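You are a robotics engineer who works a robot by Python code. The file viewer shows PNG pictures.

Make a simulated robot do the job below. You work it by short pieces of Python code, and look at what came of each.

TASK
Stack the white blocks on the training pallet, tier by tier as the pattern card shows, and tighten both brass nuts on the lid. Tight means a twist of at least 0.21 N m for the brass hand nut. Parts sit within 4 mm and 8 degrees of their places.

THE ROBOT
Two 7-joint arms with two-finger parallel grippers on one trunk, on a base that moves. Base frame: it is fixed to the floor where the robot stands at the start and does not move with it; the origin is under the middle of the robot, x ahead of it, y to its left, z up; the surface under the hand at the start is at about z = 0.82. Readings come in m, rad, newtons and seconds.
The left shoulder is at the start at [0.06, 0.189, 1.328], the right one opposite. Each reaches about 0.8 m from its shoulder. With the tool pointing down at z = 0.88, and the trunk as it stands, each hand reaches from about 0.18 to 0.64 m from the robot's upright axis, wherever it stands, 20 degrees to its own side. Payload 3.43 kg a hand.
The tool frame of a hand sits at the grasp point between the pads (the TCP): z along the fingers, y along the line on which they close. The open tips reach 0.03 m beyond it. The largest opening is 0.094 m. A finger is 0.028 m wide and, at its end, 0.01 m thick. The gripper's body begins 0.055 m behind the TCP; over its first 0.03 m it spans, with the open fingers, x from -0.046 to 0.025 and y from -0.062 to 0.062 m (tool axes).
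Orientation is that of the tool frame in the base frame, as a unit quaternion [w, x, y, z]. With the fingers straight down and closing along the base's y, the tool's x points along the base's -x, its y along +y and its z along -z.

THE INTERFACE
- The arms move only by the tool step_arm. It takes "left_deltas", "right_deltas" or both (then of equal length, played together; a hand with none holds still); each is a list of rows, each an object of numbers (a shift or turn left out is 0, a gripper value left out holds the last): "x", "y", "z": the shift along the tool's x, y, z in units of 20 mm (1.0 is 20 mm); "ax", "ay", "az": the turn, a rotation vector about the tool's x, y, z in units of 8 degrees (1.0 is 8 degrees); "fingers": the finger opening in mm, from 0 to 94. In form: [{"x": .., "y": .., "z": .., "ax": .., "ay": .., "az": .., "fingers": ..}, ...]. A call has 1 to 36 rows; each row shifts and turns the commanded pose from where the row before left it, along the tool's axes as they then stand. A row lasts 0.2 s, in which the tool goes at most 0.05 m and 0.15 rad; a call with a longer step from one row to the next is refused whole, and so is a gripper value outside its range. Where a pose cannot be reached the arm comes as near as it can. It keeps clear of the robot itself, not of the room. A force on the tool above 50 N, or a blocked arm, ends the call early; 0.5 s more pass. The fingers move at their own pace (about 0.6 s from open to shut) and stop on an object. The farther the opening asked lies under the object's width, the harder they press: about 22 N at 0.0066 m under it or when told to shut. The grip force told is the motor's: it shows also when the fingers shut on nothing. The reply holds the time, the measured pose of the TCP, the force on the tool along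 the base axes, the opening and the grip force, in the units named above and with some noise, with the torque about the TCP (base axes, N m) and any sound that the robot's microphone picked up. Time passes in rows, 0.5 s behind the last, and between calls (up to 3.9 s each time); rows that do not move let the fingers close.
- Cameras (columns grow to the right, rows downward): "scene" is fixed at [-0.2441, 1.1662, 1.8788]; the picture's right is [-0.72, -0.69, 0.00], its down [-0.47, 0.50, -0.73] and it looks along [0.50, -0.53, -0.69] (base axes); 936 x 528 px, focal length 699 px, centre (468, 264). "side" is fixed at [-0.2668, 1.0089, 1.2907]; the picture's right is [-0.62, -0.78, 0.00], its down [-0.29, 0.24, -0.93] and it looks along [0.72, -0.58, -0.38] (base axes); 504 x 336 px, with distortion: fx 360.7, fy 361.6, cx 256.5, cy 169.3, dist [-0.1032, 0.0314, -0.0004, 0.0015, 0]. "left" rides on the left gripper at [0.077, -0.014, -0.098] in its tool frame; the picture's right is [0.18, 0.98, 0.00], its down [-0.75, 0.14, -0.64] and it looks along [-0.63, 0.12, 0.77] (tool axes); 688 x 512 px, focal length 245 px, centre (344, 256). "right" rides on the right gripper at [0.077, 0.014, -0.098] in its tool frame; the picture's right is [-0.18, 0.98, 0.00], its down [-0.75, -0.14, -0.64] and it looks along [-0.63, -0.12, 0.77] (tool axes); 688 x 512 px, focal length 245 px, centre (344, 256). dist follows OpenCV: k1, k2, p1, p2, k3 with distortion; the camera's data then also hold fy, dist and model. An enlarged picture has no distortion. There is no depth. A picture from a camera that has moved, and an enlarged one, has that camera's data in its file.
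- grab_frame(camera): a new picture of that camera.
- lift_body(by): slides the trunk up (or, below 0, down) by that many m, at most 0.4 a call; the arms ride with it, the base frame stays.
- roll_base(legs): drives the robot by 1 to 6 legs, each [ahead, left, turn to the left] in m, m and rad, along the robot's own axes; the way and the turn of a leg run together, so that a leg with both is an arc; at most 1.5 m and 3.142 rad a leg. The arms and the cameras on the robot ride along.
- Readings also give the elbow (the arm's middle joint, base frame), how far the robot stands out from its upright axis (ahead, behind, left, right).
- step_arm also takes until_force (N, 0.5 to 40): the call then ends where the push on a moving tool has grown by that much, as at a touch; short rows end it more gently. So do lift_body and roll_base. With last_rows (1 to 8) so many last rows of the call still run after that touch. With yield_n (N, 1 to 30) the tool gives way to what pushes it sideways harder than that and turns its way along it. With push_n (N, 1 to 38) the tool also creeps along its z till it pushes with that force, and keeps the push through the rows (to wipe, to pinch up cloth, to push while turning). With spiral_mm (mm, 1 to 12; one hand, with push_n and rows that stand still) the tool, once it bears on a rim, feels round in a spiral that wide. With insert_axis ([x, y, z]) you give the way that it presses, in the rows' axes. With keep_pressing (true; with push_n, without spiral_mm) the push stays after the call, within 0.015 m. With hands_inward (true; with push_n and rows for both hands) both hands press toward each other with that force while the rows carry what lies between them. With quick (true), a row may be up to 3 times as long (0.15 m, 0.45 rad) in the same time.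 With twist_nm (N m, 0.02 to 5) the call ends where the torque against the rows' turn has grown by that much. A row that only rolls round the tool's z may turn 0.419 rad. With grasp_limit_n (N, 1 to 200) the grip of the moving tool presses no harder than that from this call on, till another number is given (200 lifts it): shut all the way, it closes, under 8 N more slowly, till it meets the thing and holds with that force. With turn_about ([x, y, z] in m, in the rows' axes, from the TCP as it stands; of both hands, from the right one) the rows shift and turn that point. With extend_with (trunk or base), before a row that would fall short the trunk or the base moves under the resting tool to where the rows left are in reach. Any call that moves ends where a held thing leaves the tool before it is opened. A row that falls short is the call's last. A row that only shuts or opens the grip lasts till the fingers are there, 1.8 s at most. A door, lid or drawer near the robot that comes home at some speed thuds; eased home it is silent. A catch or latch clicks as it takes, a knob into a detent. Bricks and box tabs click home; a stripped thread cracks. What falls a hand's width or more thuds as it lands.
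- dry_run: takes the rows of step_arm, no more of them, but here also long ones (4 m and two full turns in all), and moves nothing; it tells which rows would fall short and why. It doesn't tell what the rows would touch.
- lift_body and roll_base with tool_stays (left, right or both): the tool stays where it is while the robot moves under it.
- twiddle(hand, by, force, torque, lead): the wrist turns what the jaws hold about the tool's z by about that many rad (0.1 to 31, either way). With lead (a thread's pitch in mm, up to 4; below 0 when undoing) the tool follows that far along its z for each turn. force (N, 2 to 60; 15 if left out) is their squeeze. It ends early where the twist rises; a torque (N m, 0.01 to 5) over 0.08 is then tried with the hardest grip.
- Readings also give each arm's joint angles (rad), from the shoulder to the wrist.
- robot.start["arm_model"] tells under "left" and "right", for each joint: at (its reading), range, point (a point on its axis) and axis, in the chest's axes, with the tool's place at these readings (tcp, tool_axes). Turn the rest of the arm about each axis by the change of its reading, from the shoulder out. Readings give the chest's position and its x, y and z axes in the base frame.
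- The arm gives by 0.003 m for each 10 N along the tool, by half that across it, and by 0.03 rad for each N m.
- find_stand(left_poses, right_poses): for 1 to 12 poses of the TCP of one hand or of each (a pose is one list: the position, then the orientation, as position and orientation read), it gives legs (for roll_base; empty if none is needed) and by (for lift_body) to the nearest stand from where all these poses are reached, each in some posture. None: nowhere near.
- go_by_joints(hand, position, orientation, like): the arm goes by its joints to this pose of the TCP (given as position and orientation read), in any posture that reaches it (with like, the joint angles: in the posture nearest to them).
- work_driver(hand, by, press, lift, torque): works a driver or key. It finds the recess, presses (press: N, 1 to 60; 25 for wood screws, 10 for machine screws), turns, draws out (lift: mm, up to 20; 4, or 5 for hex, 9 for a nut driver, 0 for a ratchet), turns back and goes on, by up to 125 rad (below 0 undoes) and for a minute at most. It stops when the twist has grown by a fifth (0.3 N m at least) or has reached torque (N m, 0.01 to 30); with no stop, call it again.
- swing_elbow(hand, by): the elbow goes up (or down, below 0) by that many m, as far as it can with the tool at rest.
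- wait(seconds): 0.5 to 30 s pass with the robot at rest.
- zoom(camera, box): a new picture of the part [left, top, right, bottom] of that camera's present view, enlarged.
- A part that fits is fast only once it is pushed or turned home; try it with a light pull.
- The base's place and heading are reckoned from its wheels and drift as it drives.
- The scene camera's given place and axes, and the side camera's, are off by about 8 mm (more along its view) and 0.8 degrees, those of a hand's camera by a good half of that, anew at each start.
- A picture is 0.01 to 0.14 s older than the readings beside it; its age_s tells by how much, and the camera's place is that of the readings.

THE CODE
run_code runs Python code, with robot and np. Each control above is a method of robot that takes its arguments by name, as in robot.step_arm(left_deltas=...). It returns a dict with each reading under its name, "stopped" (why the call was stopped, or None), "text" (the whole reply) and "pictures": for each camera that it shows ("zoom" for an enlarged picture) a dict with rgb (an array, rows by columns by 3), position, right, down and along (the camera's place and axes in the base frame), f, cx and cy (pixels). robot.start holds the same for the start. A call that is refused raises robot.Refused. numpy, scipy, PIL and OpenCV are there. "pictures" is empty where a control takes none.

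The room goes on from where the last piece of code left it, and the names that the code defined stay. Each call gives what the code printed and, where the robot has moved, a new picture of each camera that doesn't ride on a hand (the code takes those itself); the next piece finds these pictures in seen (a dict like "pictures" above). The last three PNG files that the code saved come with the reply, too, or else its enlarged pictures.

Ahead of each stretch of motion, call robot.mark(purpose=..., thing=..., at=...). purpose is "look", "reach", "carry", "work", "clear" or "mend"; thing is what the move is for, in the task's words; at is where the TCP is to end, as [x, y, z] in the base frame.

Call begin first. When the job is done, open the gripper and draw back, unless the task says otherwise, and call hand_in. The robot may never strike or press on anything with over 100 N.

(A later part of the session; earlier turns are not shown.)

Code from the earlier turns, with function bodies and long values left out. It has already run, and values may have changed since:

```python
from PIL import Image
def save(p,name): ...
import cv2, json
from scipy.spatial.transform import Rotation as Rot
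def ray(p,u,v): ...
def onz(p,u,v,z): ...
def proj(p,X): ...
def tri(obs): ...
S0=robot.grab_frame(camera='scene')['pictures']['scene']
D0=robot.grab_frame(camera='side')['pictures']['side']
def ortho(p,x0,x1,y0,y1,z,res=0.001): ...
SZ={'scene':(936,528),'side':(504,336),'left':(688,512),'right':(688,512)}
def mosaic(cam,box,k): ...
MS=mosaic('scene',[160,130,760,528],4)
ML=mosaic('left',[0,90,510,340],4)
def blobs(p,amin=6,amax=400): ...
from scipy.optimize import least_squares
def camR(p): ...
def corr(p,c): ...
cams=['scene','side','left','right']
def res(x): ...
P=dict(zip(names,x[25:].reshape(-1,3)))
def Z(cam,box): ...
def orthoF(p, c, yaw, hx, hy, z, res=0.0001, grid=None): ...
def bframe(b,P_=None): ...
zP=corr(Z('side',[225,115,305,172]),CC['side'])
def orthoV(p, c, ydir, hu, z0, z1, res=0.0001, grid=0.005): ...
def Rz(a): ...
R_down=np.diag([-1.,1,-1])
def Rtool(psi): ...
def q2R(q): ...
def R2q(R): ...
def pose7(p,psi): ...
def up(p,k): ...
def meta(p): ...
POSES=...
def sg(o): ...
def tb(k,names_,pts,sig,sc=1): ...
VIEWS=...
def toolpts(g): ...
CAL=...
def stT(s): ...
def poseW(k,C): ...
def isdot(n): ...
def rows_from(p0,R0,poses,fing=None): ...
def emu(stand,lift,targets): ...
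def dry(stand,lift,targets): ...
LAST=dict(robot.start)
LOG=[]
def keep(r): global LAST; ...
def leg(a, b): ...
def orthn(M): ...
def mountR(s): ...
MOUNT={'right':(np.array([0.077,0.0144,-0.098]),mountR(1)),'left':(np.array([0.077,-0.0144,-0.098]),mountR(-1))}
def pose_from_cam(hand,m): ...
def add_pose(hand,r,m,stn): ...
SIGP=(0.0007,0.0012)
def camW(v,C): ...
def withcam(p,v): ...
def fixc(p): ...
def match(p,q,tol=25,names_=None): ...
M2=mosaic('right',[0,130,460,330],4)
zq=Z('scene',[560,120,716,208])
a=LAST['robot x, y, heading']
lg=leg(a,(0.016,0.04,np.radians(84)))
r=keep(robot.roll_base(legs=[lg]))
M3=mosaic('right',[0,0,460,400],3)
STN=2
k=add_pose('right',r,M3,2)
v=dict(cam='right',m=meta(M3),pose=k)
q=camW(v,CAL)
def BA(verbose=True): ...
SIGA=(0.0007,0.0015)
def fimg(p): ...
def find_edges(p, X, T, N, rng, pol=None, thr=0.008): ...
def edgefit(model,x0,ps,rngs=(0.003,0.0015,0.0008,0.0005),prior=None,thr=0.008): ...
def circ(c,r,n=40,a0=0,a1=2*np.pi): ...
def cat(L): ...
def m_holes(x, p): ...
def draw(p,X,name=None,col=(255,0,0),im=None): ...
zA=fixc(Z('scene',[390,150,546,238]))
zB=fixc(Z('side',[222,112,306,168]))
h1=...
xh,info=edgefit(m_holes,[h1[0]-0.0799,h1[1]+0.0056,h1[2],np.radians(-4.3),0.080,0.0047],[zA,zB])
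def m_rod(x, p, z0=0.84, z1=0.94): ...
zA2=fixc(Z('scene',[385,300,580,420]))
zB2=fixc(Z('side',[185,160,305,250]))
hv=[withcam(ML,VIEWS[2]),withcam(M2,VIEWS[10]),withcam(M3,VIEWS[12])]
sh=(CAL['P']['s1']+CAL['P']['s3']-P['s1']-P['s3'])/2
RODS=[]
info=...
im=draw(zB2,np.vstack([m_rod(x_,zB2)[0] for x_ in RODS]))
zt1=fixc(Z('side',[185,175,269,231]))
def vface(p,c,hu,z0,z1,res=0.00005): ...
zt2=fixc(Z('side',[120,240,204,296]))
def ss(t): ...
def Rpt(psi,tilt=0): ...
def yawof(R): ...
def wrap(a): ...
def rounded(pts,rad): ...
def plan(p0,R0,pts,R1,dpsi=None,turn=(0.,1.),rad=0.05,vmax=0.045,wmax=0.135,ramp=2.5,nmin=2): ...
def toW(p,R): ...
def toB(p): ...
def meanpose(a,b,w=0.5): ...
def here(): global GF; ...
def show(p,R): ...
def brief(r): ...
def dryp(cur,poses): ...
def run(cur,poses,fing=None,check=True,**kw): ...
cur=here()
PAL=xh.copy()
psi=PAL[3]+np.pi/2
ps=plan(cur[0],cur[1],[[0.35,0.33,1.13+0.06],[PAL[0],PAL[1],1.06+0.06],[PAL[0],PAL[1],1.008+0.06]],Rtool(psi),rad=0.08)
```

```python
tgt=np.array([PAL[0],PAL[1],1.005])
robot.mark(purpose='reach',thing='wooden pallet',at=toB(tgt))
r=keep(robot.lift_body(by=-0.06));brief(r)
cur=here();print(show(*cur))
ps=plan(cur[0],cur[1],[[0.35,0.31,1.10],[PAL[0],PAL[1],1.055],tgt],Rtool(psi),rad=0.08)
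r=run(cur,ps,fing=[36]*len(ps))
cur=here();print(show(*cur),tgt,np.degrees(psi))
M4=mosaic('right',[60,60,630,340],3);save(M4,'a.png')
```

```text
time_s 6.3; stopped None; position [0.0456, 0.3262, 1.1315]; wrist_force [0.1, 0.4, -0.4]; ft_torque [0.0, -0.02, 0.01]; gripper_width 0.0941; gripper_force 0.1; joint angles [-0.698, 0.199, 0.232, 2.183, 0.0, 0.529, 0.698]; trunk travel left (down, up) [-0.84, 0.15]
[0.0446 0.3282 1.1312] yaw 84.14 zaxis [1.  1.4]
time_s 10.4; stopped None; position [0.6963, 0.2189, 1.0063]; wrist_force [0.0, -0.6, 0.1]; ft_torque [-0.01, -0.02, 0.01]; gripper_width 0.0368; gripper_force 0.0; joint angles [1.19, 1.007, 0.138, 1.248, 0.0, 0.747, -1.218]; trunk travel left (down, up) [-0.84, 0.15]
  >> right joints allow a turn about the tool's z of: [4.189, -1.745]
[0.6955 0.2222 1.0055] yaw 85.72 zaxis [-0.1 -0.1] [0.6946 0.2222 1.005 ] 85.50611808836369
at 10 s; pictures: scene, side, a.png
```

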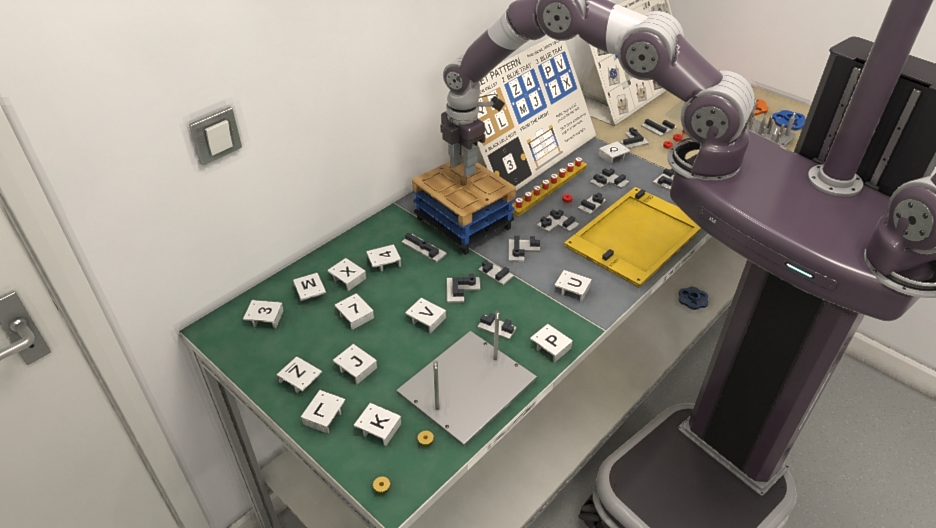

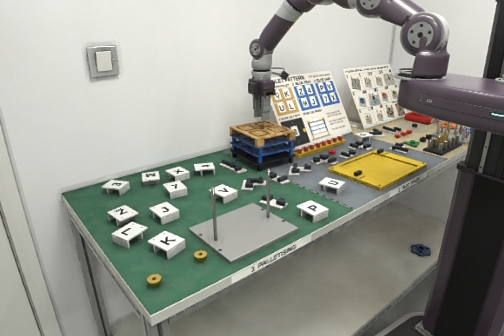

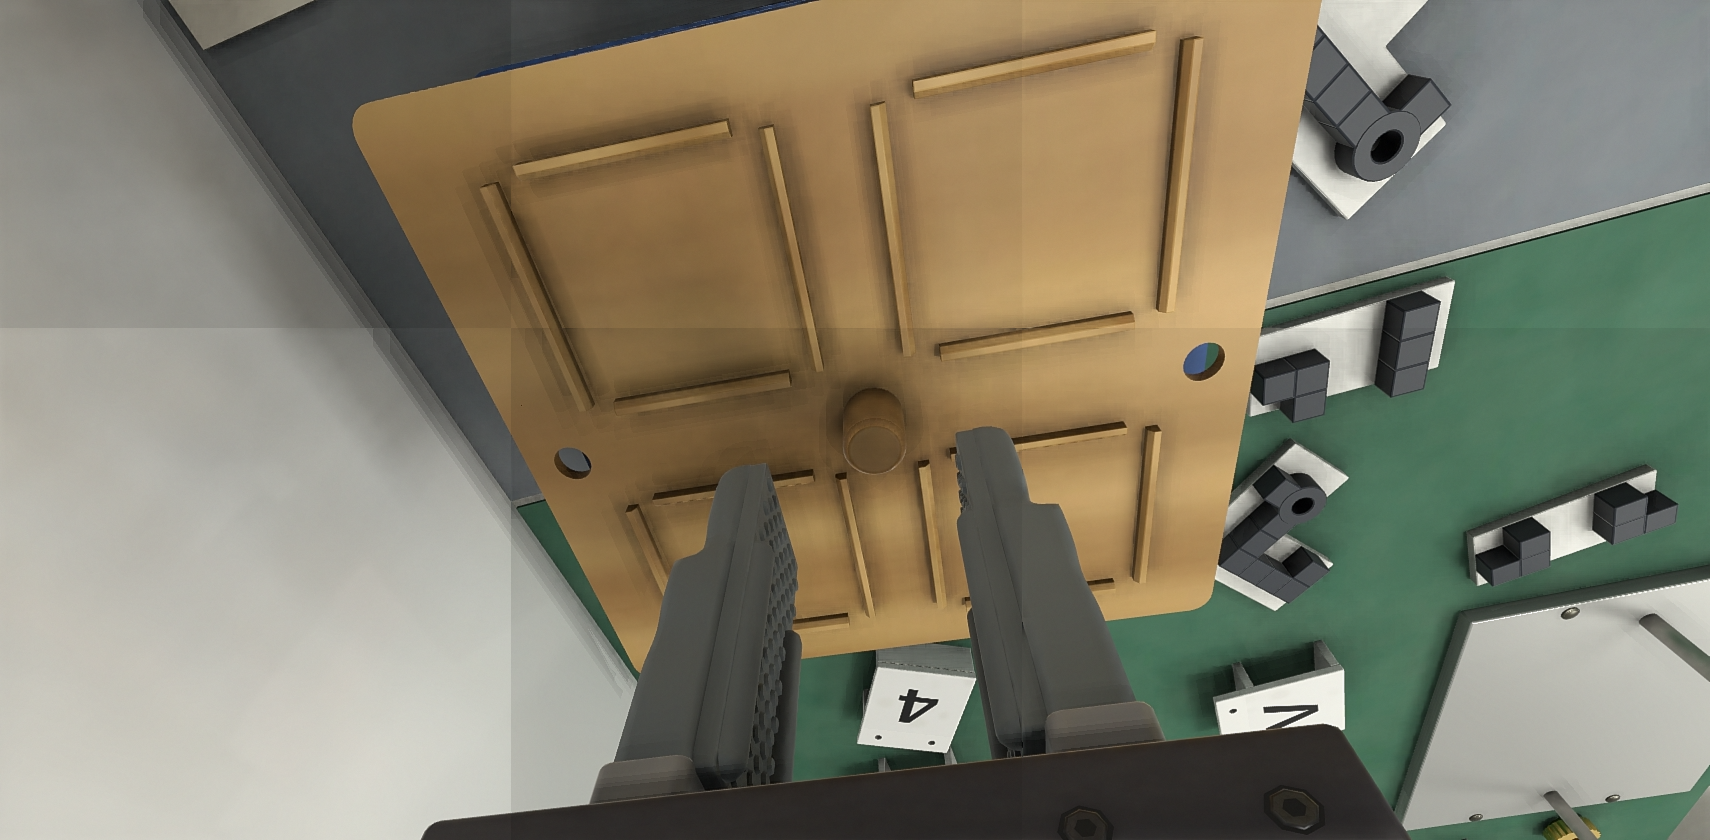

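```python
def newview(M):
    k=add_pose('right',LAST,M,STN);q_=POSES[k]
    CAL['dp'][k]=0.5*np.concatenate([q_['pa']-q_['p'],Rot.from_matrix(q_['Ra']@q_['R'].T).as_rotvec()])
    v=dict(cam='right',m=meta(M),pose=k);q=camW(v,CAL);v['obs']=match(M,q,tol=20)
    print({n:np.round(np.array(o[:2])-proj(q,CAL['P'][n])[0],1) for n,o in v['obs'].items()})
    return v
def m_hole1(z):
    return lambda x,p: circ([x[0],x[1],z],x[2])+(None,)
def hole_px(p,X,r=0.0046,rngs=(0.002,0.001,0.0005)):
    x,info=edgefit(m_hole1(X[2]),[X[0],X[1],r],[p],rngs=rngs,prior=[0.01,0.01,0.0001]);return proj(p,[x[0],x[1],X[2]])[0],x,info
def holes_of(x): u=np.array([np.cos(x[3]),np.sin(x[3]),0]);return [np.array(x[:3])+s*0.08*u for s in (1,-1)]
v=newview(M4);p4=withcam(M4,v)
vA=dict(cam='scene',m=meta(dict(zA,**{k_:S0[k_] for k_ in ('position','right','down','along')})),obs={})
vB=dict(cam='side',m=meta(dict(zB,**{k_:D0[k_] for k_ in ('position','right','down','along')})),obs={})
for n,X in zip(('hA1','hA2'),holes_of(PAL)):
    CAL['P'][n]=X
    for vv,p in ((v,p4),(vA,zA),(vB,zB)):
        uv,x_,info=hole_px(p,X);vv['obs'][n]=(uv[0],uv[1],0.4);print(n,vv['cam'],x_,info)
VIEWS+=[v,vA,vB];BA()
p4=withcam(M4,v);cur=poseW(v['pose'],CAL);print(show(*cur))
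h1,h2=CAL['P']['hA1'],CAL['P']['hA2'];print(h1,h2,np.linalg.norm(h1-h2))
PAL=np.r_[(h1+h2)/2,np.arctan2(*(h1-h2)[[1,0]]),0.08,0.0046];print(PAL,np.degrees(PAL[3]))
Image.fromarray(np.hstack([orthoF(p4,PAL[:3]+Rz(PAL[3])@[-0.04,-0.04,0],PAL[3],0.04,0.04,PAL[2],res=0.0001,grid=0.005),orthoF(p4,PAL[:3]+Rz(PAL[3])@[0.04,-0.04,0],PAL[3],0.04,0.04,PAL[2],res=0.0001,grid=0.005)])).save('a.png')
xk,info=edgefit(m_hole1(PAL[2]+0.0175),[PAL[0],PAL[1],0.006],[p4],rngs=(0.001,0.0005));print('knob top',xk,info)
```

```text
{'4l': array([ 0.2, -0.8]), '4r': array([ 0.3, -1. ]), 'Vr': array([ 0.7, -0.7])}
hA1 right [0.7737 0.215  0.0047] [(39, 40, 0.1)]
hA1 scene [0.7743 0.216  0.0046] [(35, 40, 0.17)]
hA1 side [0.7746 0.2159 0.0046] [(38, 40, 0.16)]
hA2 right [0.6141 0.2278 0.0047] [(40, 40, 0.08)]
hA2 scene [0.6148 0.2284 0.0046] [(39, 40, 0.07)]
hA2 side [0.6147 0.2286 0.0046] [(40, 40, 0.17)]
cost 32.6 460
scene [-4.8  -6.84 12.2 ] [ 1.26  -0.425 -0.685] sd [1.05 0.74 1.3 ] [0.029 0.044 0.036]
side [-0.84  1.    5.69] [-0.066 -0.189  0.214] sd [0.9  0.61 0.98] [0.026 0.051 0.023]
right [-4.47 -4.93 -7.24] [-0.246  0.208 -0.245] sd [0.09 0.25 0.34] [0.037 0.046 0.044]
g [ 24.2   39.41  21.64 -64.01   7.51  63.3  -48.47  13.45] zt 0.8425 0.0005 st {1: array([0.6, 0.2, 2.3]), 2: array([-0. ,  0.9,  3.7])}
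dp 0 [-0.04  0.69  0.15  0.39  0.76 -0.34] vs reading [-0.35 -0.93 -0.21 -1.32 -0.18  0.27]
dp 1 [-0.1   0.02 -0.55  1.16 -0.65 -0.15] vs reading [ 0.37  0.22 -0.15  1.15 -0.31 -0.22]
dp 2 [ 0.56 -0.78  1.12  0.1  -0.71 -0.09] vs reading [-0.56  0.78 -0.57 -1.83  0.29  0.14]
dp 3 [ 0.68 -0.3  -0.31 -0.76 -0.77 -1.54] vs reading [-0.92  0.09  0.66  0.35  0.36  0.99]
dp 4 [-0.21 -0.27  0.8   0.   -0.05 -0.86] vs reading [ 0.4   0.49 -0.71 -0.14  0.07  2.01]
rms [0.2, 0.1, 0.5, 0.5, 0.5, 0.4, 0.2, 0.2, 0.1, 0.1, 0.2, 0.1, 0.1, 0.2]
[0.6958 0.2229 1.0056] yaw 85.79 zaxis [-0.1 -0.1]
[0.7741 0.2158 0.9371] [0.6146 0.2284 0.9371] 0.16004825260592453
[ 0.6943  0.2221  0.9371 -0.0789  0.08    0.0046] -4.523354684410175
knob top [0.6943 0.2221 0.0063] [(30, 40, 0.24)]
at 10 s; pictures: a.png
```

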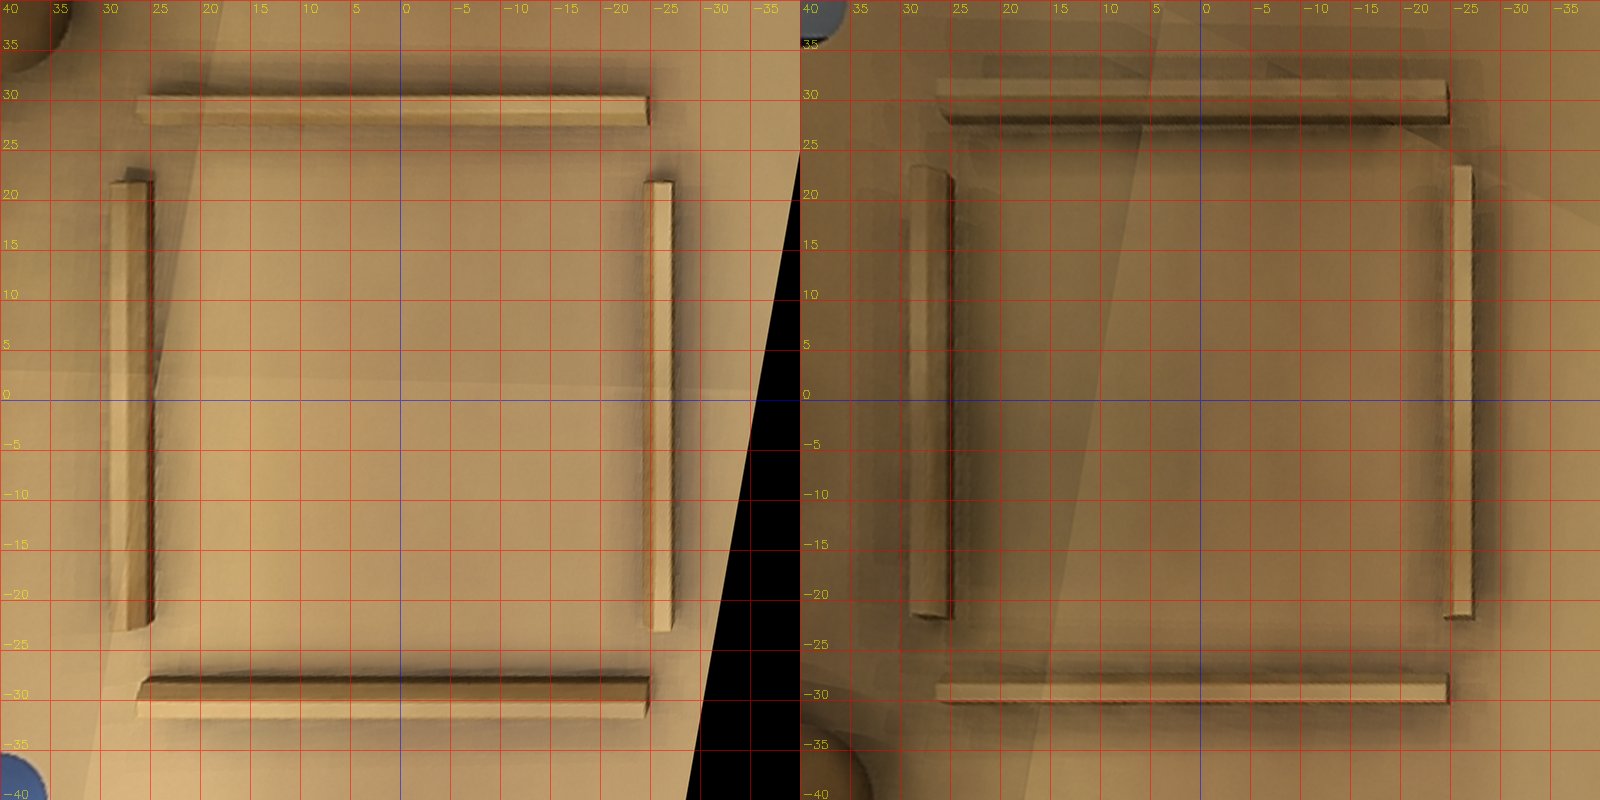

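```python
tgt=np.array([PAL[0],PAL[1],PAL[2]+0.035]);psi=PAL[3]+np.pi/2
robot.mark(purpose='reach',thing='wooden pallet',at=toB(tgt))
ps=plan(cur[0],cur[1],[tgt+[0,0,0.018],tgt],Rtool(psi),rad=0.008,vmax=0.012,turn=(0,0.6))
n=len(ps);ps+=[ps[-1]]*2
r=run(cur,ps,fing=[None]*(n+1)+[0])
M5=mosaic('right',[130,100,560,330],3);save(M5,'a.png')
cur=here();print(show(*cur),tgt)
```

```text
time_s 12.9; stopped None; position [0.6948, 0.2178, 0.9727]; wrist_force [-0.2, 0.4, -0.6]; ft_torque [0.0, -0.06, 0.03]; gripper_width 0.0139; gripper_force 21.8; joint angles [1.192, 1.075, 0.157, 1.213, -0.002, 0.698, -1.21]; trunk travel left (down, up) [-0.84, 0.15]
  >> left_mean force: [-0.08, -0.17, -0.09]
  >> right_mean force: [0.02, 0.22, 0.17]
  >> right joints allow a turn about the tool's z of: [4.189, -1.745]
[0.6937 0.2216 0.9721] yaw 85.37 zaxis [-0.2 -1.3] [0.6943 0.2221 0.9721]
at 13 s; pictures: scene, side, a.png
```

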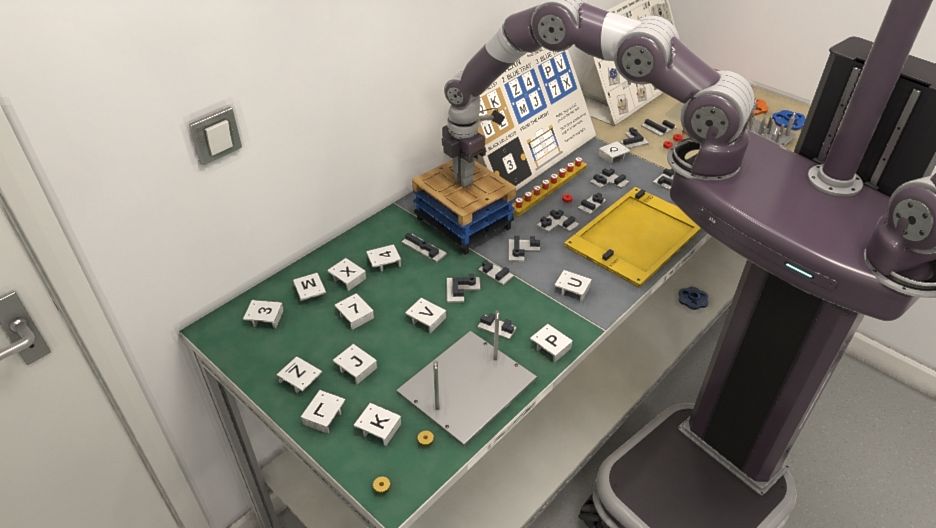

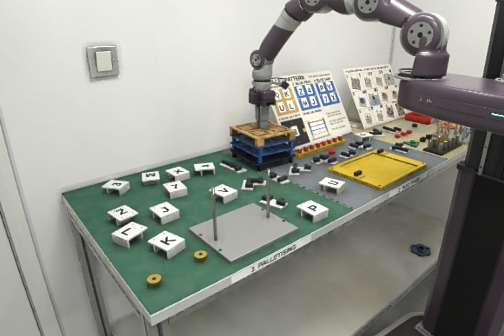

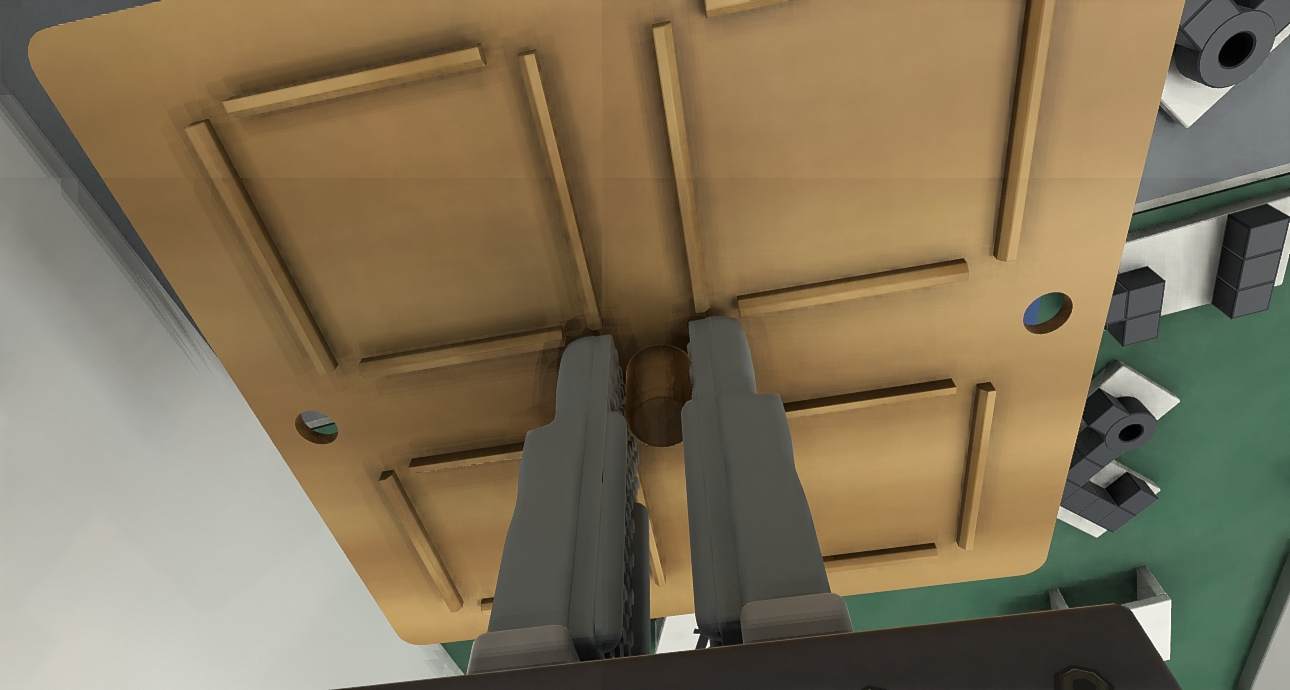

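```python
def handcam(p):
    # camera in frame H (origin TCP, z up = -tool z, x = -tool x)
    t,Rm=MOUNT['right'];o=R_down@t;R=R_down@Rm;c=CAL['cc']['right'];o=o+R@c[:3];R=R@Rot.from_rotvec(c[3:]).as_matrix()
    q=dict(p);q.update(position=o,right=R[:,0],down=R[:,1],along=R[:,2]);return q
def seg(a,b,N,n):
    a,b=np.array(a,float),np.array(b,float);t=np.linspace(0,1,n)[:,None];T=(b-a)/np.linalg.norm(b-a)
    return a+(b-a)*t,np.tile(T,(n,1)),np.tile(np.array(N,float),(n,1))
def Rx6(x): return Rot.from_rotvec([x[4],x[5],0]).as_matrix()@Rz(x[3])
def place6(x,L):
    R=Rx6(x);X,T,N=L;return X@R.T+x[:3],T@R.T,N@R.T
# tray frame: holes on y, origin top middle
HX,HY=0.082,0.092
def m_tray(x,p):
    hx,hy=(x[6],x[7]) if len(x)>6 else (HX,HY)
    L=[circ([0,0.08,0],0.00465,40),circ([0,-0.08,0],0.00465,40)]
    for s in (1,-1): L+=[seg([s*hx,-0.082,0],[s*hx,0.082,0],[s,0,0],20),seg([-0.072,s*hy,0],[0.072,s*hy,0],[0,s,0],20)]
    return place6(x,cat(L))+(None,)
x,info=edgefit(m_tray,np.r_[PAL[:3],PAL[3]+np.pi/2,0,0,0.082,0.092],[p4],rngs=(0.001,0.0005));print(x,info);HX,HY=x[6],x[7]
h5=handcam(M5)
xin,info=edgefit(m_tray,[0,0,-0.035,0,0,0],[h5],rngs=(0.002,0.001,0.0005));print('in hand',xin*1000,info)
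def refit_rods():
    global RODS
    ps_=[corr(dict(p,**{k_:S[k_] for k_ in ('position','right','down','along')}),CAL['cc'][c]) for p,S,c in ((zA2,S0,'scene'),(zB2,D0,'side'))]+[withcam(ML,VIEWS[2])]
    RODS=[edgefit(m_rod,x_,ps_,rngs=(0.0015,0.001,0.0006))[0] for x_ in RODS]
    c=(RODS[0][:2]+RODS[1][:2])/2;d=RODS[0][:2]-RODS[1][:2];return c,np.arctan2(d[1],d[0])-np.pi/2
RC,RPSI=refit_rods();print(RC,np.degrees(RPSI))
tgt=np.array([RC[0],RC[1],1.009])
robot.mark(purpose='carry',thing='wooden pallet',at=toB([RC[0],RC[1],0.892]))
ps=plan(cur[0],cur[1],[cur[0]+[0,0,0.07],[RC[0],RC[1],1.05],tgt],Rtool(RPSI-xin[3]),rad=0.035,turn=(0.16,0.86),vmax=0.035,ramp=3.5)
print(len(ps));r=run(cur,ps+[ps[-1]]*2)
M6=mosaic('right',[0,0,688,330],3);save(M6,'a.png')
cur=here();print(show(*cur),tgt)
```

```text
[ 0.6943  0.222   0.9372  1.4916 -0.     -0.0001  0.0821  0.092 ] [(130, 160, 0.25)]
in hand [  0.1379  -0.0312 -34.231    2.9967   0.0661  -0.3721] [(118, 160, 0.29)]
[0.345  0.5661] 1.6098027528107113
22
time_s 18.4; stopped None; position [0.3482, 0.5624, 1.0087]; wrist_force [0.4, 0.8, -0.9]; ft_torque [0.02, 0.01, 0.01]; gripper_width 0.0139; gripper_force 22.3; joint angles [0.173, 0.972, 0.18, 1.239, -0.002, 0.75, 1.276]; trunk travel left (down, up) [-0.84, 0.15]
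  >> left_mean force: [-0.09, -0.01, 0.05]
  >> right_mean force: [-0.19, 0.11, -1.17]
  >> right joints allow a turn about the tool's z of: [1.745, -4.189]
[0.346  0.5644 1.0086] yaw 1.37 zaxis [ 2.2 -3.6] [0.345  0.5661 1.009 ]
at 18 s; pictures: scene, side
```

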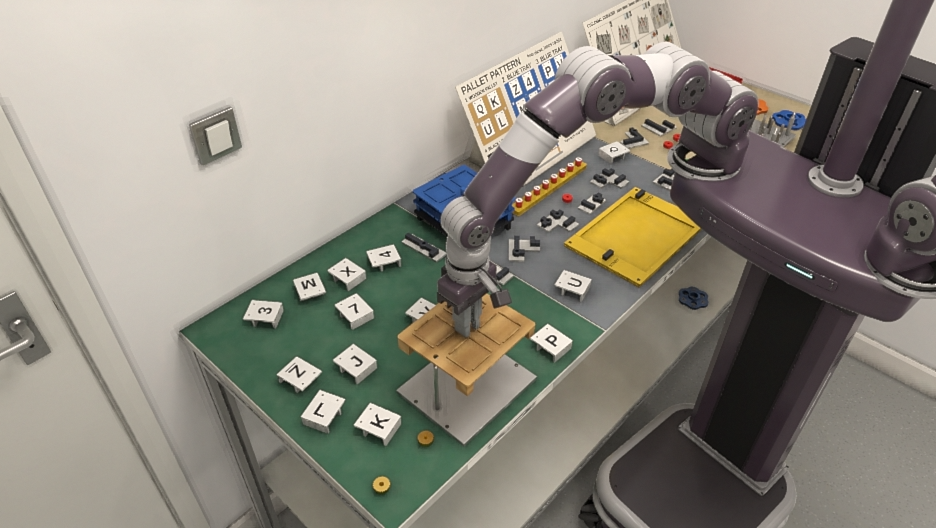

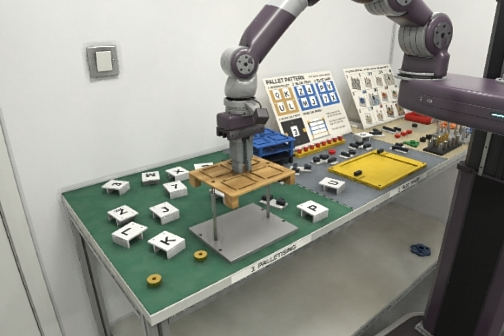

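```python
def zoomat(cam,X,k=6):
    base={'scene':S0,'side':D0}[cam];q=corr(base,CAL['cc'][cam]);X=np.atleast_2d(X)
    uv=proj(q,X)
    if cam=='side':
        xn=(uv-[q['cx'],q['cy']])/q['f'];r2=(xn**2).sum(1,keepdims=True);uv=xn*(1-0.1032*r2+0.0314*r2*r2)*q['f']+[q['cx'],q['cy']]
    c=(uv.min(0)+uv.max(0))/2;W,H=SZ[cam];ext=(uv.max(0)-uv.min(0))+8
    k=min(k,W/ext[0],H/ext[1]);w,h=W/k,H/k
    l=np.clip(c[0]-w/2,0,W-w);t=np.clip(c[1]-h/2,0,H-h)
    return Z(cam,[l,t,l+w,t+h])
v=newview(M6);p6=withcam(M6,v);h6=handcam(M6)
xin,info=edgefit(m_tray,xin,[h6],rngs=(0.002,0.001,0.0005));print('in hand',xin*1000,info)
x0_=np.r_[cur[0]+[0,0,xin[2]],RPSI,0,0]
XX=m_tray(x0_,None)[0];rS=zoomat('scene',XX);rD=zoomat('side',XX)
xw,info=edgefit(m_tray,x0_,[fixc(rS),fixc(rD)],rngs=(0.002,0.001,0.0006));print('world',xw,np.degrees(xw[3:]),info)
Image.fromarray(np.vstack([draw(fixc(rS),m_tray(xw,None)[0]),cv2.resize(draw(fixc(rD),m_tray(xw,None)[0]),(936,624))])).save('b.png')
Image.fromarray(cv2.resize(M6['rgb'],None,fx=0.7,fy=0.7,interpolation=cv2.INTER_AREA)).save('a.png')
```

```text
{'Kl': array([-5.3,  0.4]), 'Ll': array([-4.3,  0.1]), 'Lr': array([-4.3,  0.2]), 'Pr': array([-4.3,  0.5]), 'Ul': array([-3.7,  0.4]), 'Ur': array([-3.8,  0.3]), 'Zl': array([-3.8,  0. ]), 'Zr': array([-3.9,  0.1])}
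in hand [  0.1993   0.0204 -34.2271  33.4186   0.4709  -1.3266] [(142, 160, 0.29)]
world [ 0.3464  0.5658  0.9745  0.0571 -0.0032 -0.0027] [ 3.2689 -0.1849 -0.1525] [(101, 160, 0.17), (148, 160, 0.21)]
at 18 s; pictures: b.png, a.png
```

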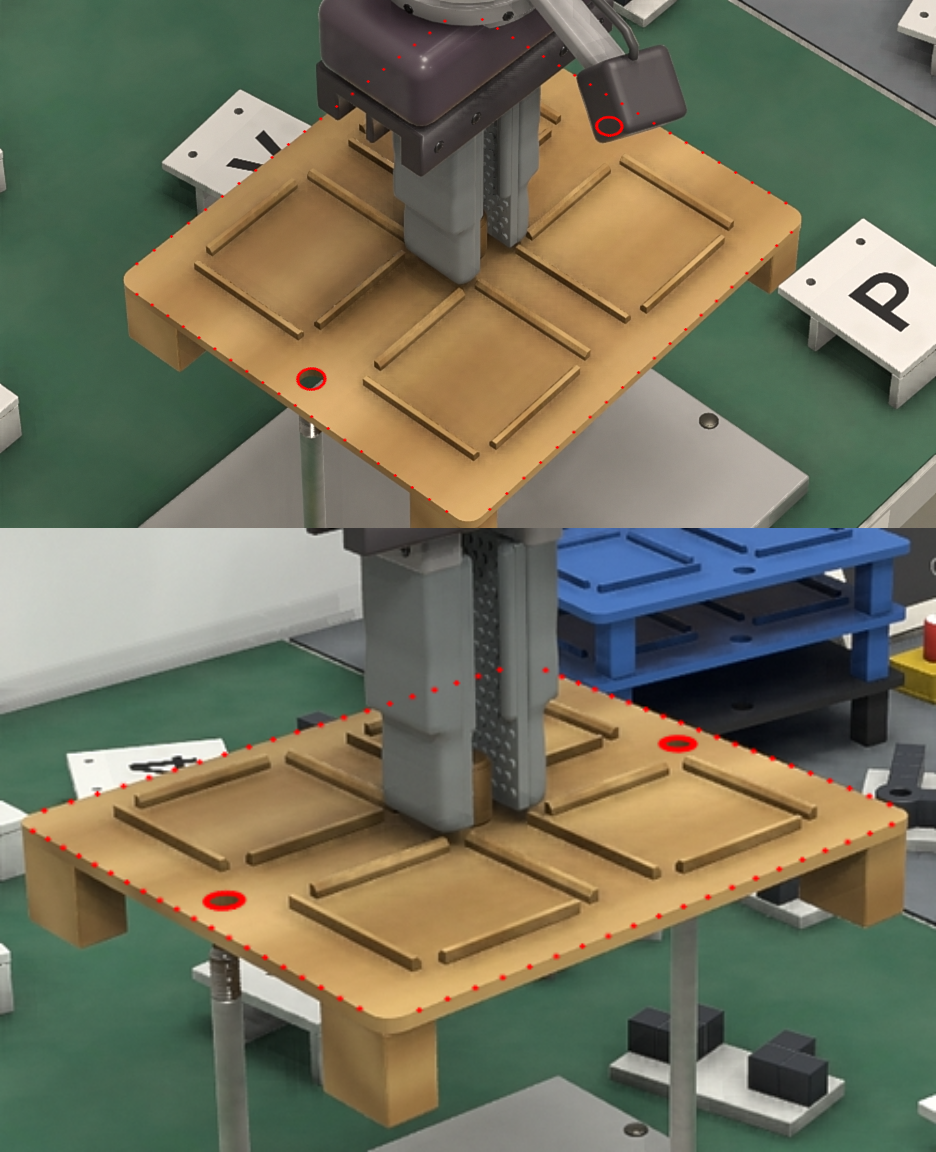

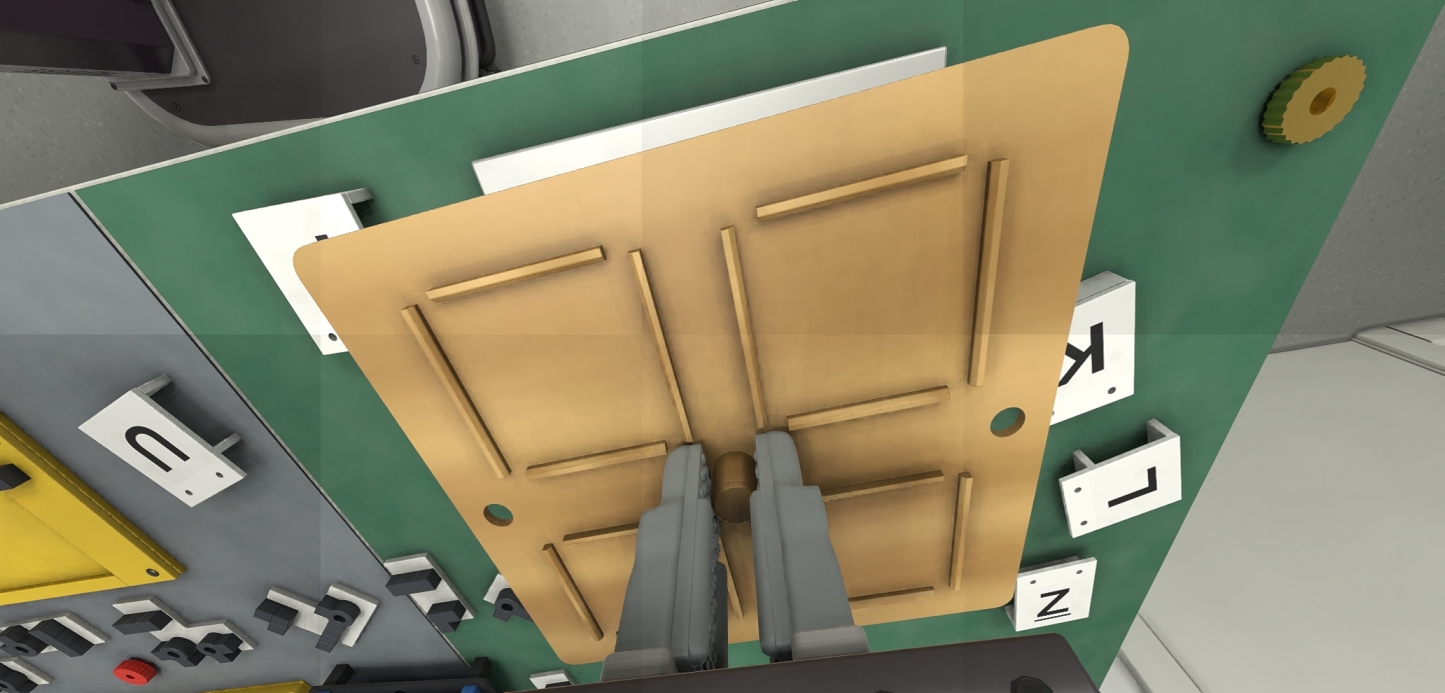

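```python
nlm=0
def link_holes(v,ph,fixed,xw):
    global nlm
    new=[dict(cam=p['cam'],m=meta(p),obs={}) for p in fixed]
    for s in (1,-1):
        nlm+=1;n='hole%d'%nlm;X=xw[:3]+Rx6(xw)@[0,s*0.08,0];ob=[]
        for vv,p in [(v,ph)]+[(a,fixc(b)) for a,b in zip(new,fixed)]:
            try: uv,x_,info=hole_px(p,X)
            except Exception: continue
            if info[0][0]>=32 and info[0][2]<0.35: ob.append((vv,uv))
        if len(ob)>=2:
            CAL['P'][n]=X
            for vv,uv in ob: vv['obs'][n]=(uv[0],uv[1],0.4)
    return [a for a in new if a['obs']]
VIEWS+=[v]+link_holes(v,p6,[rS,rD],xw);BA()
RC,RPSI=refit_rods()
cur=poseW(v['pose'],CAL);print(show(*cur))
def held_world(cur,xin):
    RH=cur[1]@R_down;return cur[0]+RH@xin[:3],RH@Rx6(xin)
def tool_for(pobj,Robj,xin):
    RH=Robj@Rx6(xin).T;return np.array(pobj)-RH@xin[:3],RH@R_down
xin,info=edgefit(m_tray,xin,[handcam(M6)],rngs=(0.001,0.0005))
xw,info=edgefit(m_tray,xw,[fixc(rS),fixc(rD)],rngs=(0.001,0.0006));print('fixed cams',xw[:3],np.degrees(xw[3:]),info)
a,b=held_world(cur,xin);print('hand cam',a,np.degrees(np.arctan2(b[1,0],b[0,0])),b[:2,2]*1000,'rods',RC,np.degrees(RPSI))
tp,tR=tool_for([RC[0],RC[1],0.9613+0.005+0.0025],Rz(RPSI),xin)
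ps=plan(cur[0],cur[1],[tp],tR,vmax=0.004,wmax=0.015,ramp=2);print(len(ps))
r=run(cur,ps)
M7=mosaic('right',[0,0,688,330],3)
v=newview(M7)
xin,info=edgefit(m_tray,xin,[handcam(M7)],rngs=(0.002,0.001,0.0005));print('in hand',xin*1000,info)
x0_=np.r_[RC,0.9688,RPSI,0,0];XX=m_tray(x0_,None)[0];rS=zoomat('scene',XX);rD=zoomat('side',XX)
xw,info=edgefit(m_tray,x0_,[fixc(rS),fixc(rD)],rngs=(0.002,0.001,0.0006));print('world',xw,np.degrees(xw[3:]),info)
```

```text
cost 35.4 498
scene [-4.62 -6.81 12.99] [ 1.261 -0.422 -0.691] sd [1.02 0.7  1.23] [0.027 0.042 0.035]
side [-0.6   0.98  6.23] [-0.065 -0.19   0.211] sd [0.87 0.58 0.93] [0.025 0.049 0.023]
right [-4.49 -4.95 -7.25] [-0.229  0.222 -0.247] sd [0.09 0.25 0.33] [0.033 0.04  0.041]
g [ 24.23  39.4   21.63 -63.98   7.51  63.2  -48.41  13.44] zt 0.8426 0.0005 st {1: array([0.7, 0.3, 2.1]), 2: array([-0.2,  1.5,  3.6])}
dp 0 [-0.03  0.56  0.03  0.4   0.77 -0.26] vs reading [-0.35 -1.06 -0.32 -1.31 -0.17  0.35]
dp 1 [-0.1   0.13 -0.64  0.99 -0.82 -0.26] vs reading [ 0.36  0.32 -0.24  0.97 -0.48 -0.34]
dp 2 [ 0.56 -0.78  1.14  0.08 -0.81 -0.09] vs reading [-0.56  0.78 -0.55 -1.85  0.19  0.14]
dp 3 [ 0.79 -0.7  -0.31 -0.9  -1.01 -1.67] vs reading [-0.81 -0.3   0.67  0.21  0.13  0.86]
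dp 4 [-0.42 -0.58  0.81  0.04 -0.08 -0.88] vs reading [ 0.2   0.18 -0.7  -0.1   0.04  1.99]
dp 5 [0.22 0.94 0.32 0.1  0.17 0.06] vs reading [ 0.01  0.51  0.03  0.9  -0.03  0.55]
rms [0.5, 0.5, 0.4, 0.2, 0.2, 0.1, 0.1, 0.2, 0.1, 0.1, 0.3, 0.1, 0.1, 0.1]
[0.346  0.5657 1.0087] yaw 1.38 zaxis [ 2.1 -3.1]
fixed cams [0.3463 0.5656 0.9745] [ 3.2813 -0.1669 -0.1267] [(100, 160, 0.22), (150, 160, 0.2)]
hand cam [0.3462 0.5656 0.9745] 3.3097752937211657 [-3.1451  2.1755] rods [0.3448 0.5659] 1.6178212061616062
5
time_s 19.6; stopped None; position [0.3463, 0.5628, 1.0016]; wrist_force [-0.2, 0.6, -0.1]; ft_torque [-0.01, -0.01, -0.02]; gripper_width 0.0139; gripper_force 21.8; joint angles [0.171, 0.983, 0.185, 1.236, 0.007, 0.738, 1.299]; trunk travel left (down, up) [-0.84, 0.15]
  >> right joints allow a turn about the tool's z of: [1.571, -4.189]
{'Kl': array([ 0.5, -0.6]), 'Kr': array([ 0.6, -0.6]), 'Ll': array([ 0.6, -0.9]), 'Lr': array([ 0.6, -0.8]), 'Pr': array([1.8, 0.9]), 'Ul': array([2.1, 0.8]), 'Ur': array([2.3, 0.9]), 'Zl': array([ 0.6, -0.8]), 'Zr': array([ 0.7, -1. ])}
in hand [  0.1428   0.0255 -34.2596  33.7407   1.0157  -0.9804] [(141, 160, 0.29)]
world [0.3444 0.5659 0.9688 0.0298 0.0005 0.0027] [1.707  0.0293 0.1521] [(103, 160, 0.21), (148, 160, 0.23)]
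at 20 s; pictures: scene, side, 163_zoom.png, 164_zoom.png, 165_zoom.png
```

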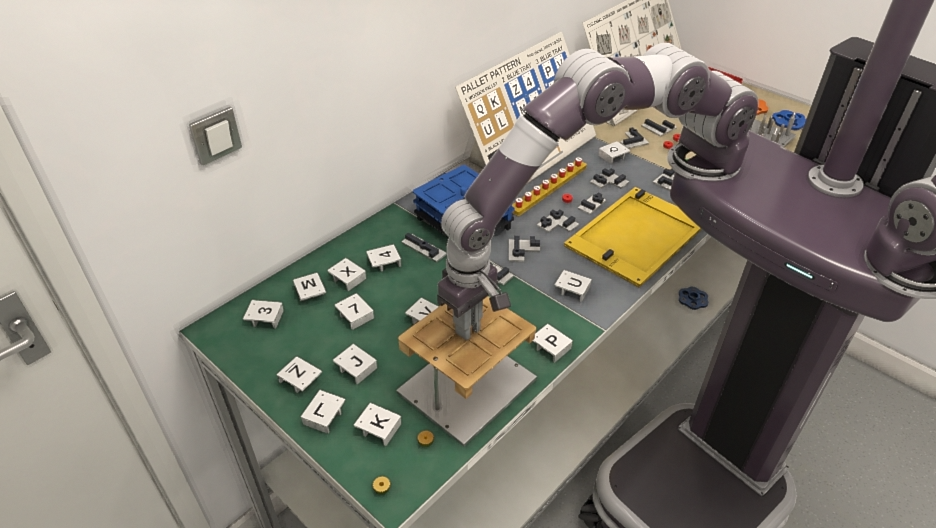

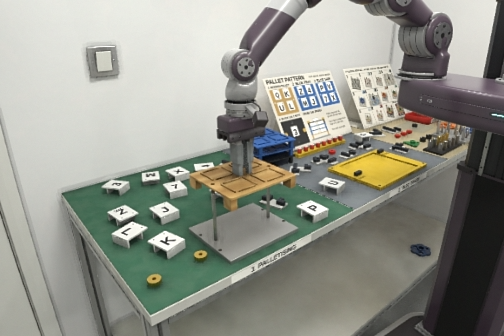

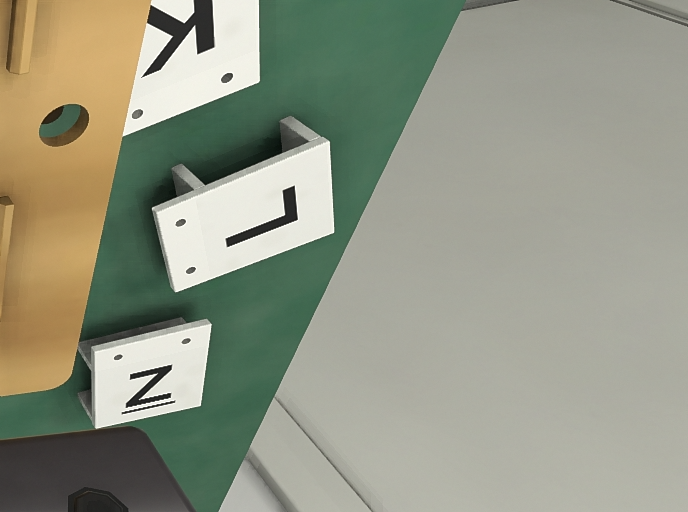

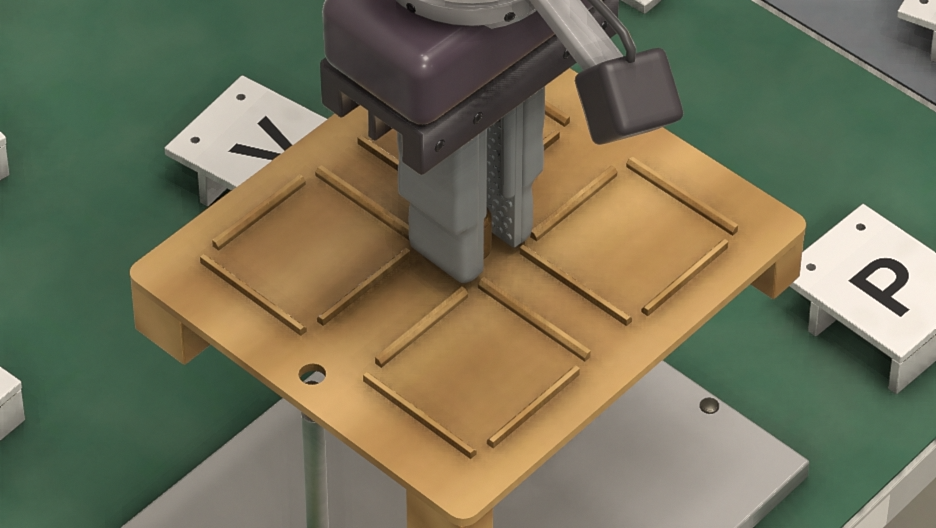

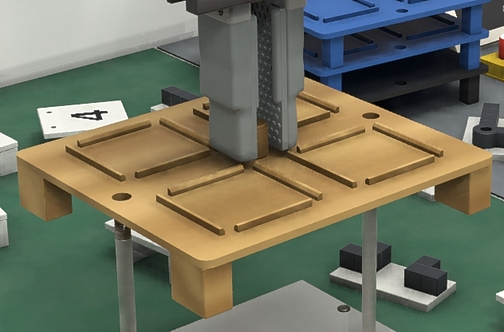

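```python
def pnp(v,verbose=False):
    # refine only this view's pose from its landmarks and the two readings
    k=v['pose'];q_=POSES[k];dA=np.concatenate([q_['pa']-q_['p'],Rot.from_matrix(q_['Ra']@q_['R'].T).as_rotvec()])
    X=np.array([CAL['P'][n] for n in v['obs']]).reshape(-1,3);U=np.array(list(v['obs'].values())).reshape(-1,3)
    def res(d):
        CAL['dp'][k]=d;e=d-dA;r=[d[:3]/SIGP[0],d[3:]/SIGP[1],e[:3]/SIGA[0],e[3:]/SIGA[1]]
        if len(X): r.append(((proj(camW(v,CAL),X)-U[:,:2])/U[:,2:]).ravel())
        return np.concatenate(r)
    sol=least_squares(res,dA/2,x_scale=0.001,loss='soft_l1',f_scale=2.5);CAL['dp'][k]=sol.x.copy()
    if verbose: print('pnp n',len(X),'dp',(sol.x*1000).round(2),'max res',np.abs(sol.fun[12:]).max().round(1) if len(X) else None)
    return poseW(k,CAL)
RUNS=[]
def run(cur,poses,fing=None,check=True,**kw):
    rows=rows_from(*cur,poses,fing)
    if check:
        t=robot.dry_run(right_deltas=rows)['text']
        if 'every row' not in t: raise RuntimeError(t)
    r=keep(robot.step_arm(right_deltas=rows,**kw));RUNS.append(dict(cur=cur,end=poses[-1],kw=kw,n=len(LOG)-1,stn=STN));brief(r);return r
cur=pnp(v,True);VIEWS.append(v);print(show(*cur));print(held_world(cur,xin)[0])
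Rv=Rtool(RPSI-xin[3]);Rv=meanpose(cur,(cur[0],Rv),0.5)[1]
top=np.array([RC[0],RC[1],0.9688])-Rz(RPSI)@xin[:3]
ps=[(top+[0,0,-d],Rv) for d in [0.001,0.003,0.005,0.007,0.009,0.012,0.016]+list(np.arange(0.021,0.106,0.005))+[0.109,0.111,0.113,0.115]]
print(len(ps));r=run(cur,ps,until_force=5)
cur=here();print(show(*cur))
rS=zoomat('scene',m_tray(np.r_[RC,0.857,RPSI,0,0],None)[0]);rD=zoomat('side',m_tray(np.r_[RC,0.857,RPSI,0,0],None)[0])
save(rD,'a.png')
```

```text
pnp n 9 dp [-0.95 -1.02 -0.82  0.68 -0.31 -1.05] max res 0.4
[0.3444 0.5659 1.003 ] yaw -0.22 zaxis [-3.5  0.1]
[0.3445 0.5659 0.9687]
28
time_s 25.9; stopped stopped in row 28 (right hand): the force on the tool changed by as much as was asked; the commanded pose now lies on the row's line, as far along as the tool got; position [0.3471, 0.5642, 0.8925]; wrist_force [0.2, -1.3, -0.4]; ft_torque [0.05, 0.0, 0.01]; gripper_width 0.0139; gripper_force 21.6; joint angles [0.171, 1.264, 0.204, 1.044, 0.007, 0.63, 1.297]; trunk travel left (down, up) [-0.84, 0.15]
  >> right joints allow a turn about the tool's z of: [1.571, -4.189]
  >> stopped in row 28 (right hand): the force on the tool changed by as much as was asked; the commanded pose now lies on the row's line, as far along as the tool got
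[0.3453 0.5672 0.8929] yaw -0.15 zaxis [-2.2  0.1]
at 26 s; pictures: scene, side, a.png
```

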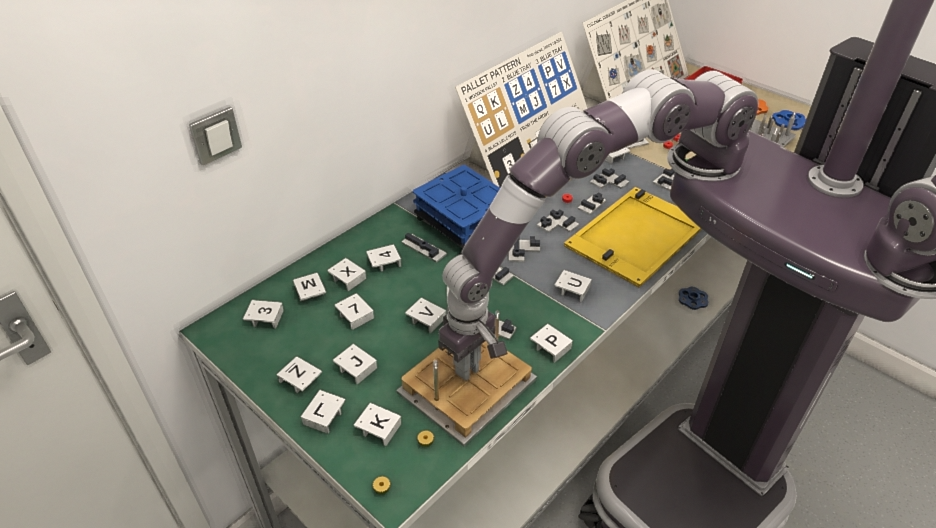

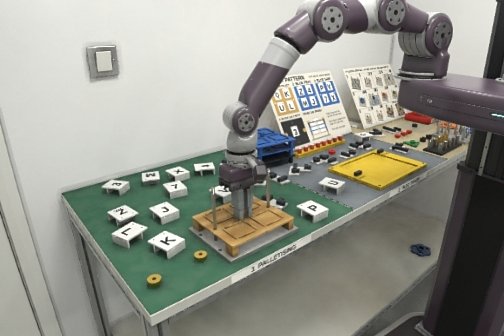

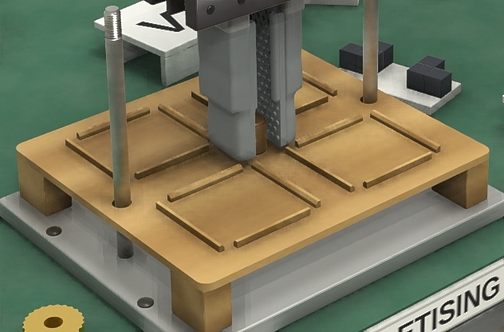

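```python
def release(thing,open_mm,rise,then=None):
    cur=here();tgt=cur[0]+[0,0,rise]
    robot.mark(purpose='clear',thing=thing,at=toB(tgt))
    ps=plan(cur[0],cur[1],[tgt],cur[1],vmax=0.035,ramp=2.5)
    return run(cur,[cur]+ps,fing=[open_mm]+[None]*len(ps))
r=release('wooden pallet',30,0.06)
def tray_fixed(z,x0=None):
    x0_=np.r_[RC,z,RPSI,0,0] if x0 is None else x0;XX=m_tray(x0_,None)[0];a=zoomat('scene',XX);b=zoomat('side',XX)
    xw,info=edgefit(m_tray,x0_,[fixc(a),fixc(b)],rngs=(0.002,0.001,0.0006));print('tray',xw[:3],np.degrees(xw[3:]),info);return xw,a,b
T1,a,b=tray_fixed(0.8585)
M8=mosaic('right',[0,0,688,330],3);v=newview(M8);cur=pnp(v,True);VIEWS.append(v)
x_,info=edgefit(m_tray,T1,[withcam(M8,v)],rngs=(0.001,0.0005));print('hand',x_[:3],np.degrees(x_[3:]),info)
DOTX=0.033
def bpose(b):
    c,yaw=bframe(b,CAL['P']);return c-DOTX*np.array([np.cos(yaw),np.sin(yaw),0]),yaw
cS=fixc(MS)
im=orthoF(cS,[0.55,0.5],0,0.33,0.40,0.835,res=0.0006)
def pix(X): return np.stack([(0.5+0.40-X[:,1])/0.0006,(0.55+0.33-X[:,0])/0.0006],1)
GX={b:0.009 for b in 'QKULZ4MJPV7X3'};GX['U']=GX['L']=-0.009
for b in 'KULZ4MJPV7X3':
    c,yaw=bpose(b);print(b,c,round(np.degrees(yaw),1))
    for s in (1,-1):
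        q=np.array([[GX[b]+dx,s*y,0] for dx,y in ((-.014,.033),(.014,.033),(.014,.043),(-.014,.043))])@Rz(yaw).T+c
        cv2.polylines(im,[pix(q).astype(np.int32)],True,(255,0,0),1)
    q=np.array([[-.023,-.0264,0],[.041,-.0264,0],[.041,.0264,0],[-.023,.0264,0]])@Rz(yaw).T+c;cv2.polylines(im,[pix(q).astype(np.int32)],True,(0,0,255),1)
Image.fromarray(im).save('a.png')
```

```text
time_s 27.7; stopped None; position [0.3443, 0.5628, 0.9544]; wrist_force [0.6, 0.5, 0.2]; ft_torque [0.02, -0.03, 0.01]; gripper_width 0.03; gripper_force 0.1; joint angles [0.169, 1.089, 0.216, 1.166, 0.005, 0.672, 1.3]; trunk travel left (down, up) [-0.84, 0.15]
  >> right joints allow a turn about the tool's z of: [1.571, -4.189]
tray [0.3444 0.5664 0.8587] [ 1.8095 -0.0265  0.016 ] [(130, 160, 0.29), (143, 160, 0.16)]
{'Kl': array([3.9, 0. ]), 'Kr': array([3.3, 0.2]), 'Ll': array([3. , 0.7]), 'Lr': array([3.2, 0.6]), 'Pl': array([-1.1,  0.2]), 'Pr': array([-1.8,  0.3]), 'Ul': array([-2.3,  1.4]), 'Ur': array([-2.5,  1.4]), 'Zl': array([2.4, 1.1]), 'Zr': array([2.8, 0.9])}
pnp n 10 dp [-0.61 -0.78 -0.71  0.89  1.44  0.51] max res 0.5
hand [0.3444 0.5664 0.8586] [ 1.8121 -0.0544 -0.0437] [(114, 160, 0.29)]
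K [0.384  0.7414 0.8426] 17.8
U [0.3574 0.2166 0.8426] 16.7
L [0.4795 0.8032 0.8426] -68.1
Z [0.5886 0.7793 0.8426] -169.3
4 [0.719  0.4398 0.8426] 66.2
M [0.7687 0.6199 0.8427] -200.5
J [0.5208 0.6844 0.8426] 4.4
P [0.2859 0.3796 0.8427] -0.5
V [0.5185 0.5002 0.8427] 9.3
7 [0.6321 0.5988 0.8426] -6.4
X [0.7322 0.5375 0.8426] 3.2
3 [0.7605 0.7286 0.8427] 38.0
at 28 s; pictures: scene, side, a.png
```

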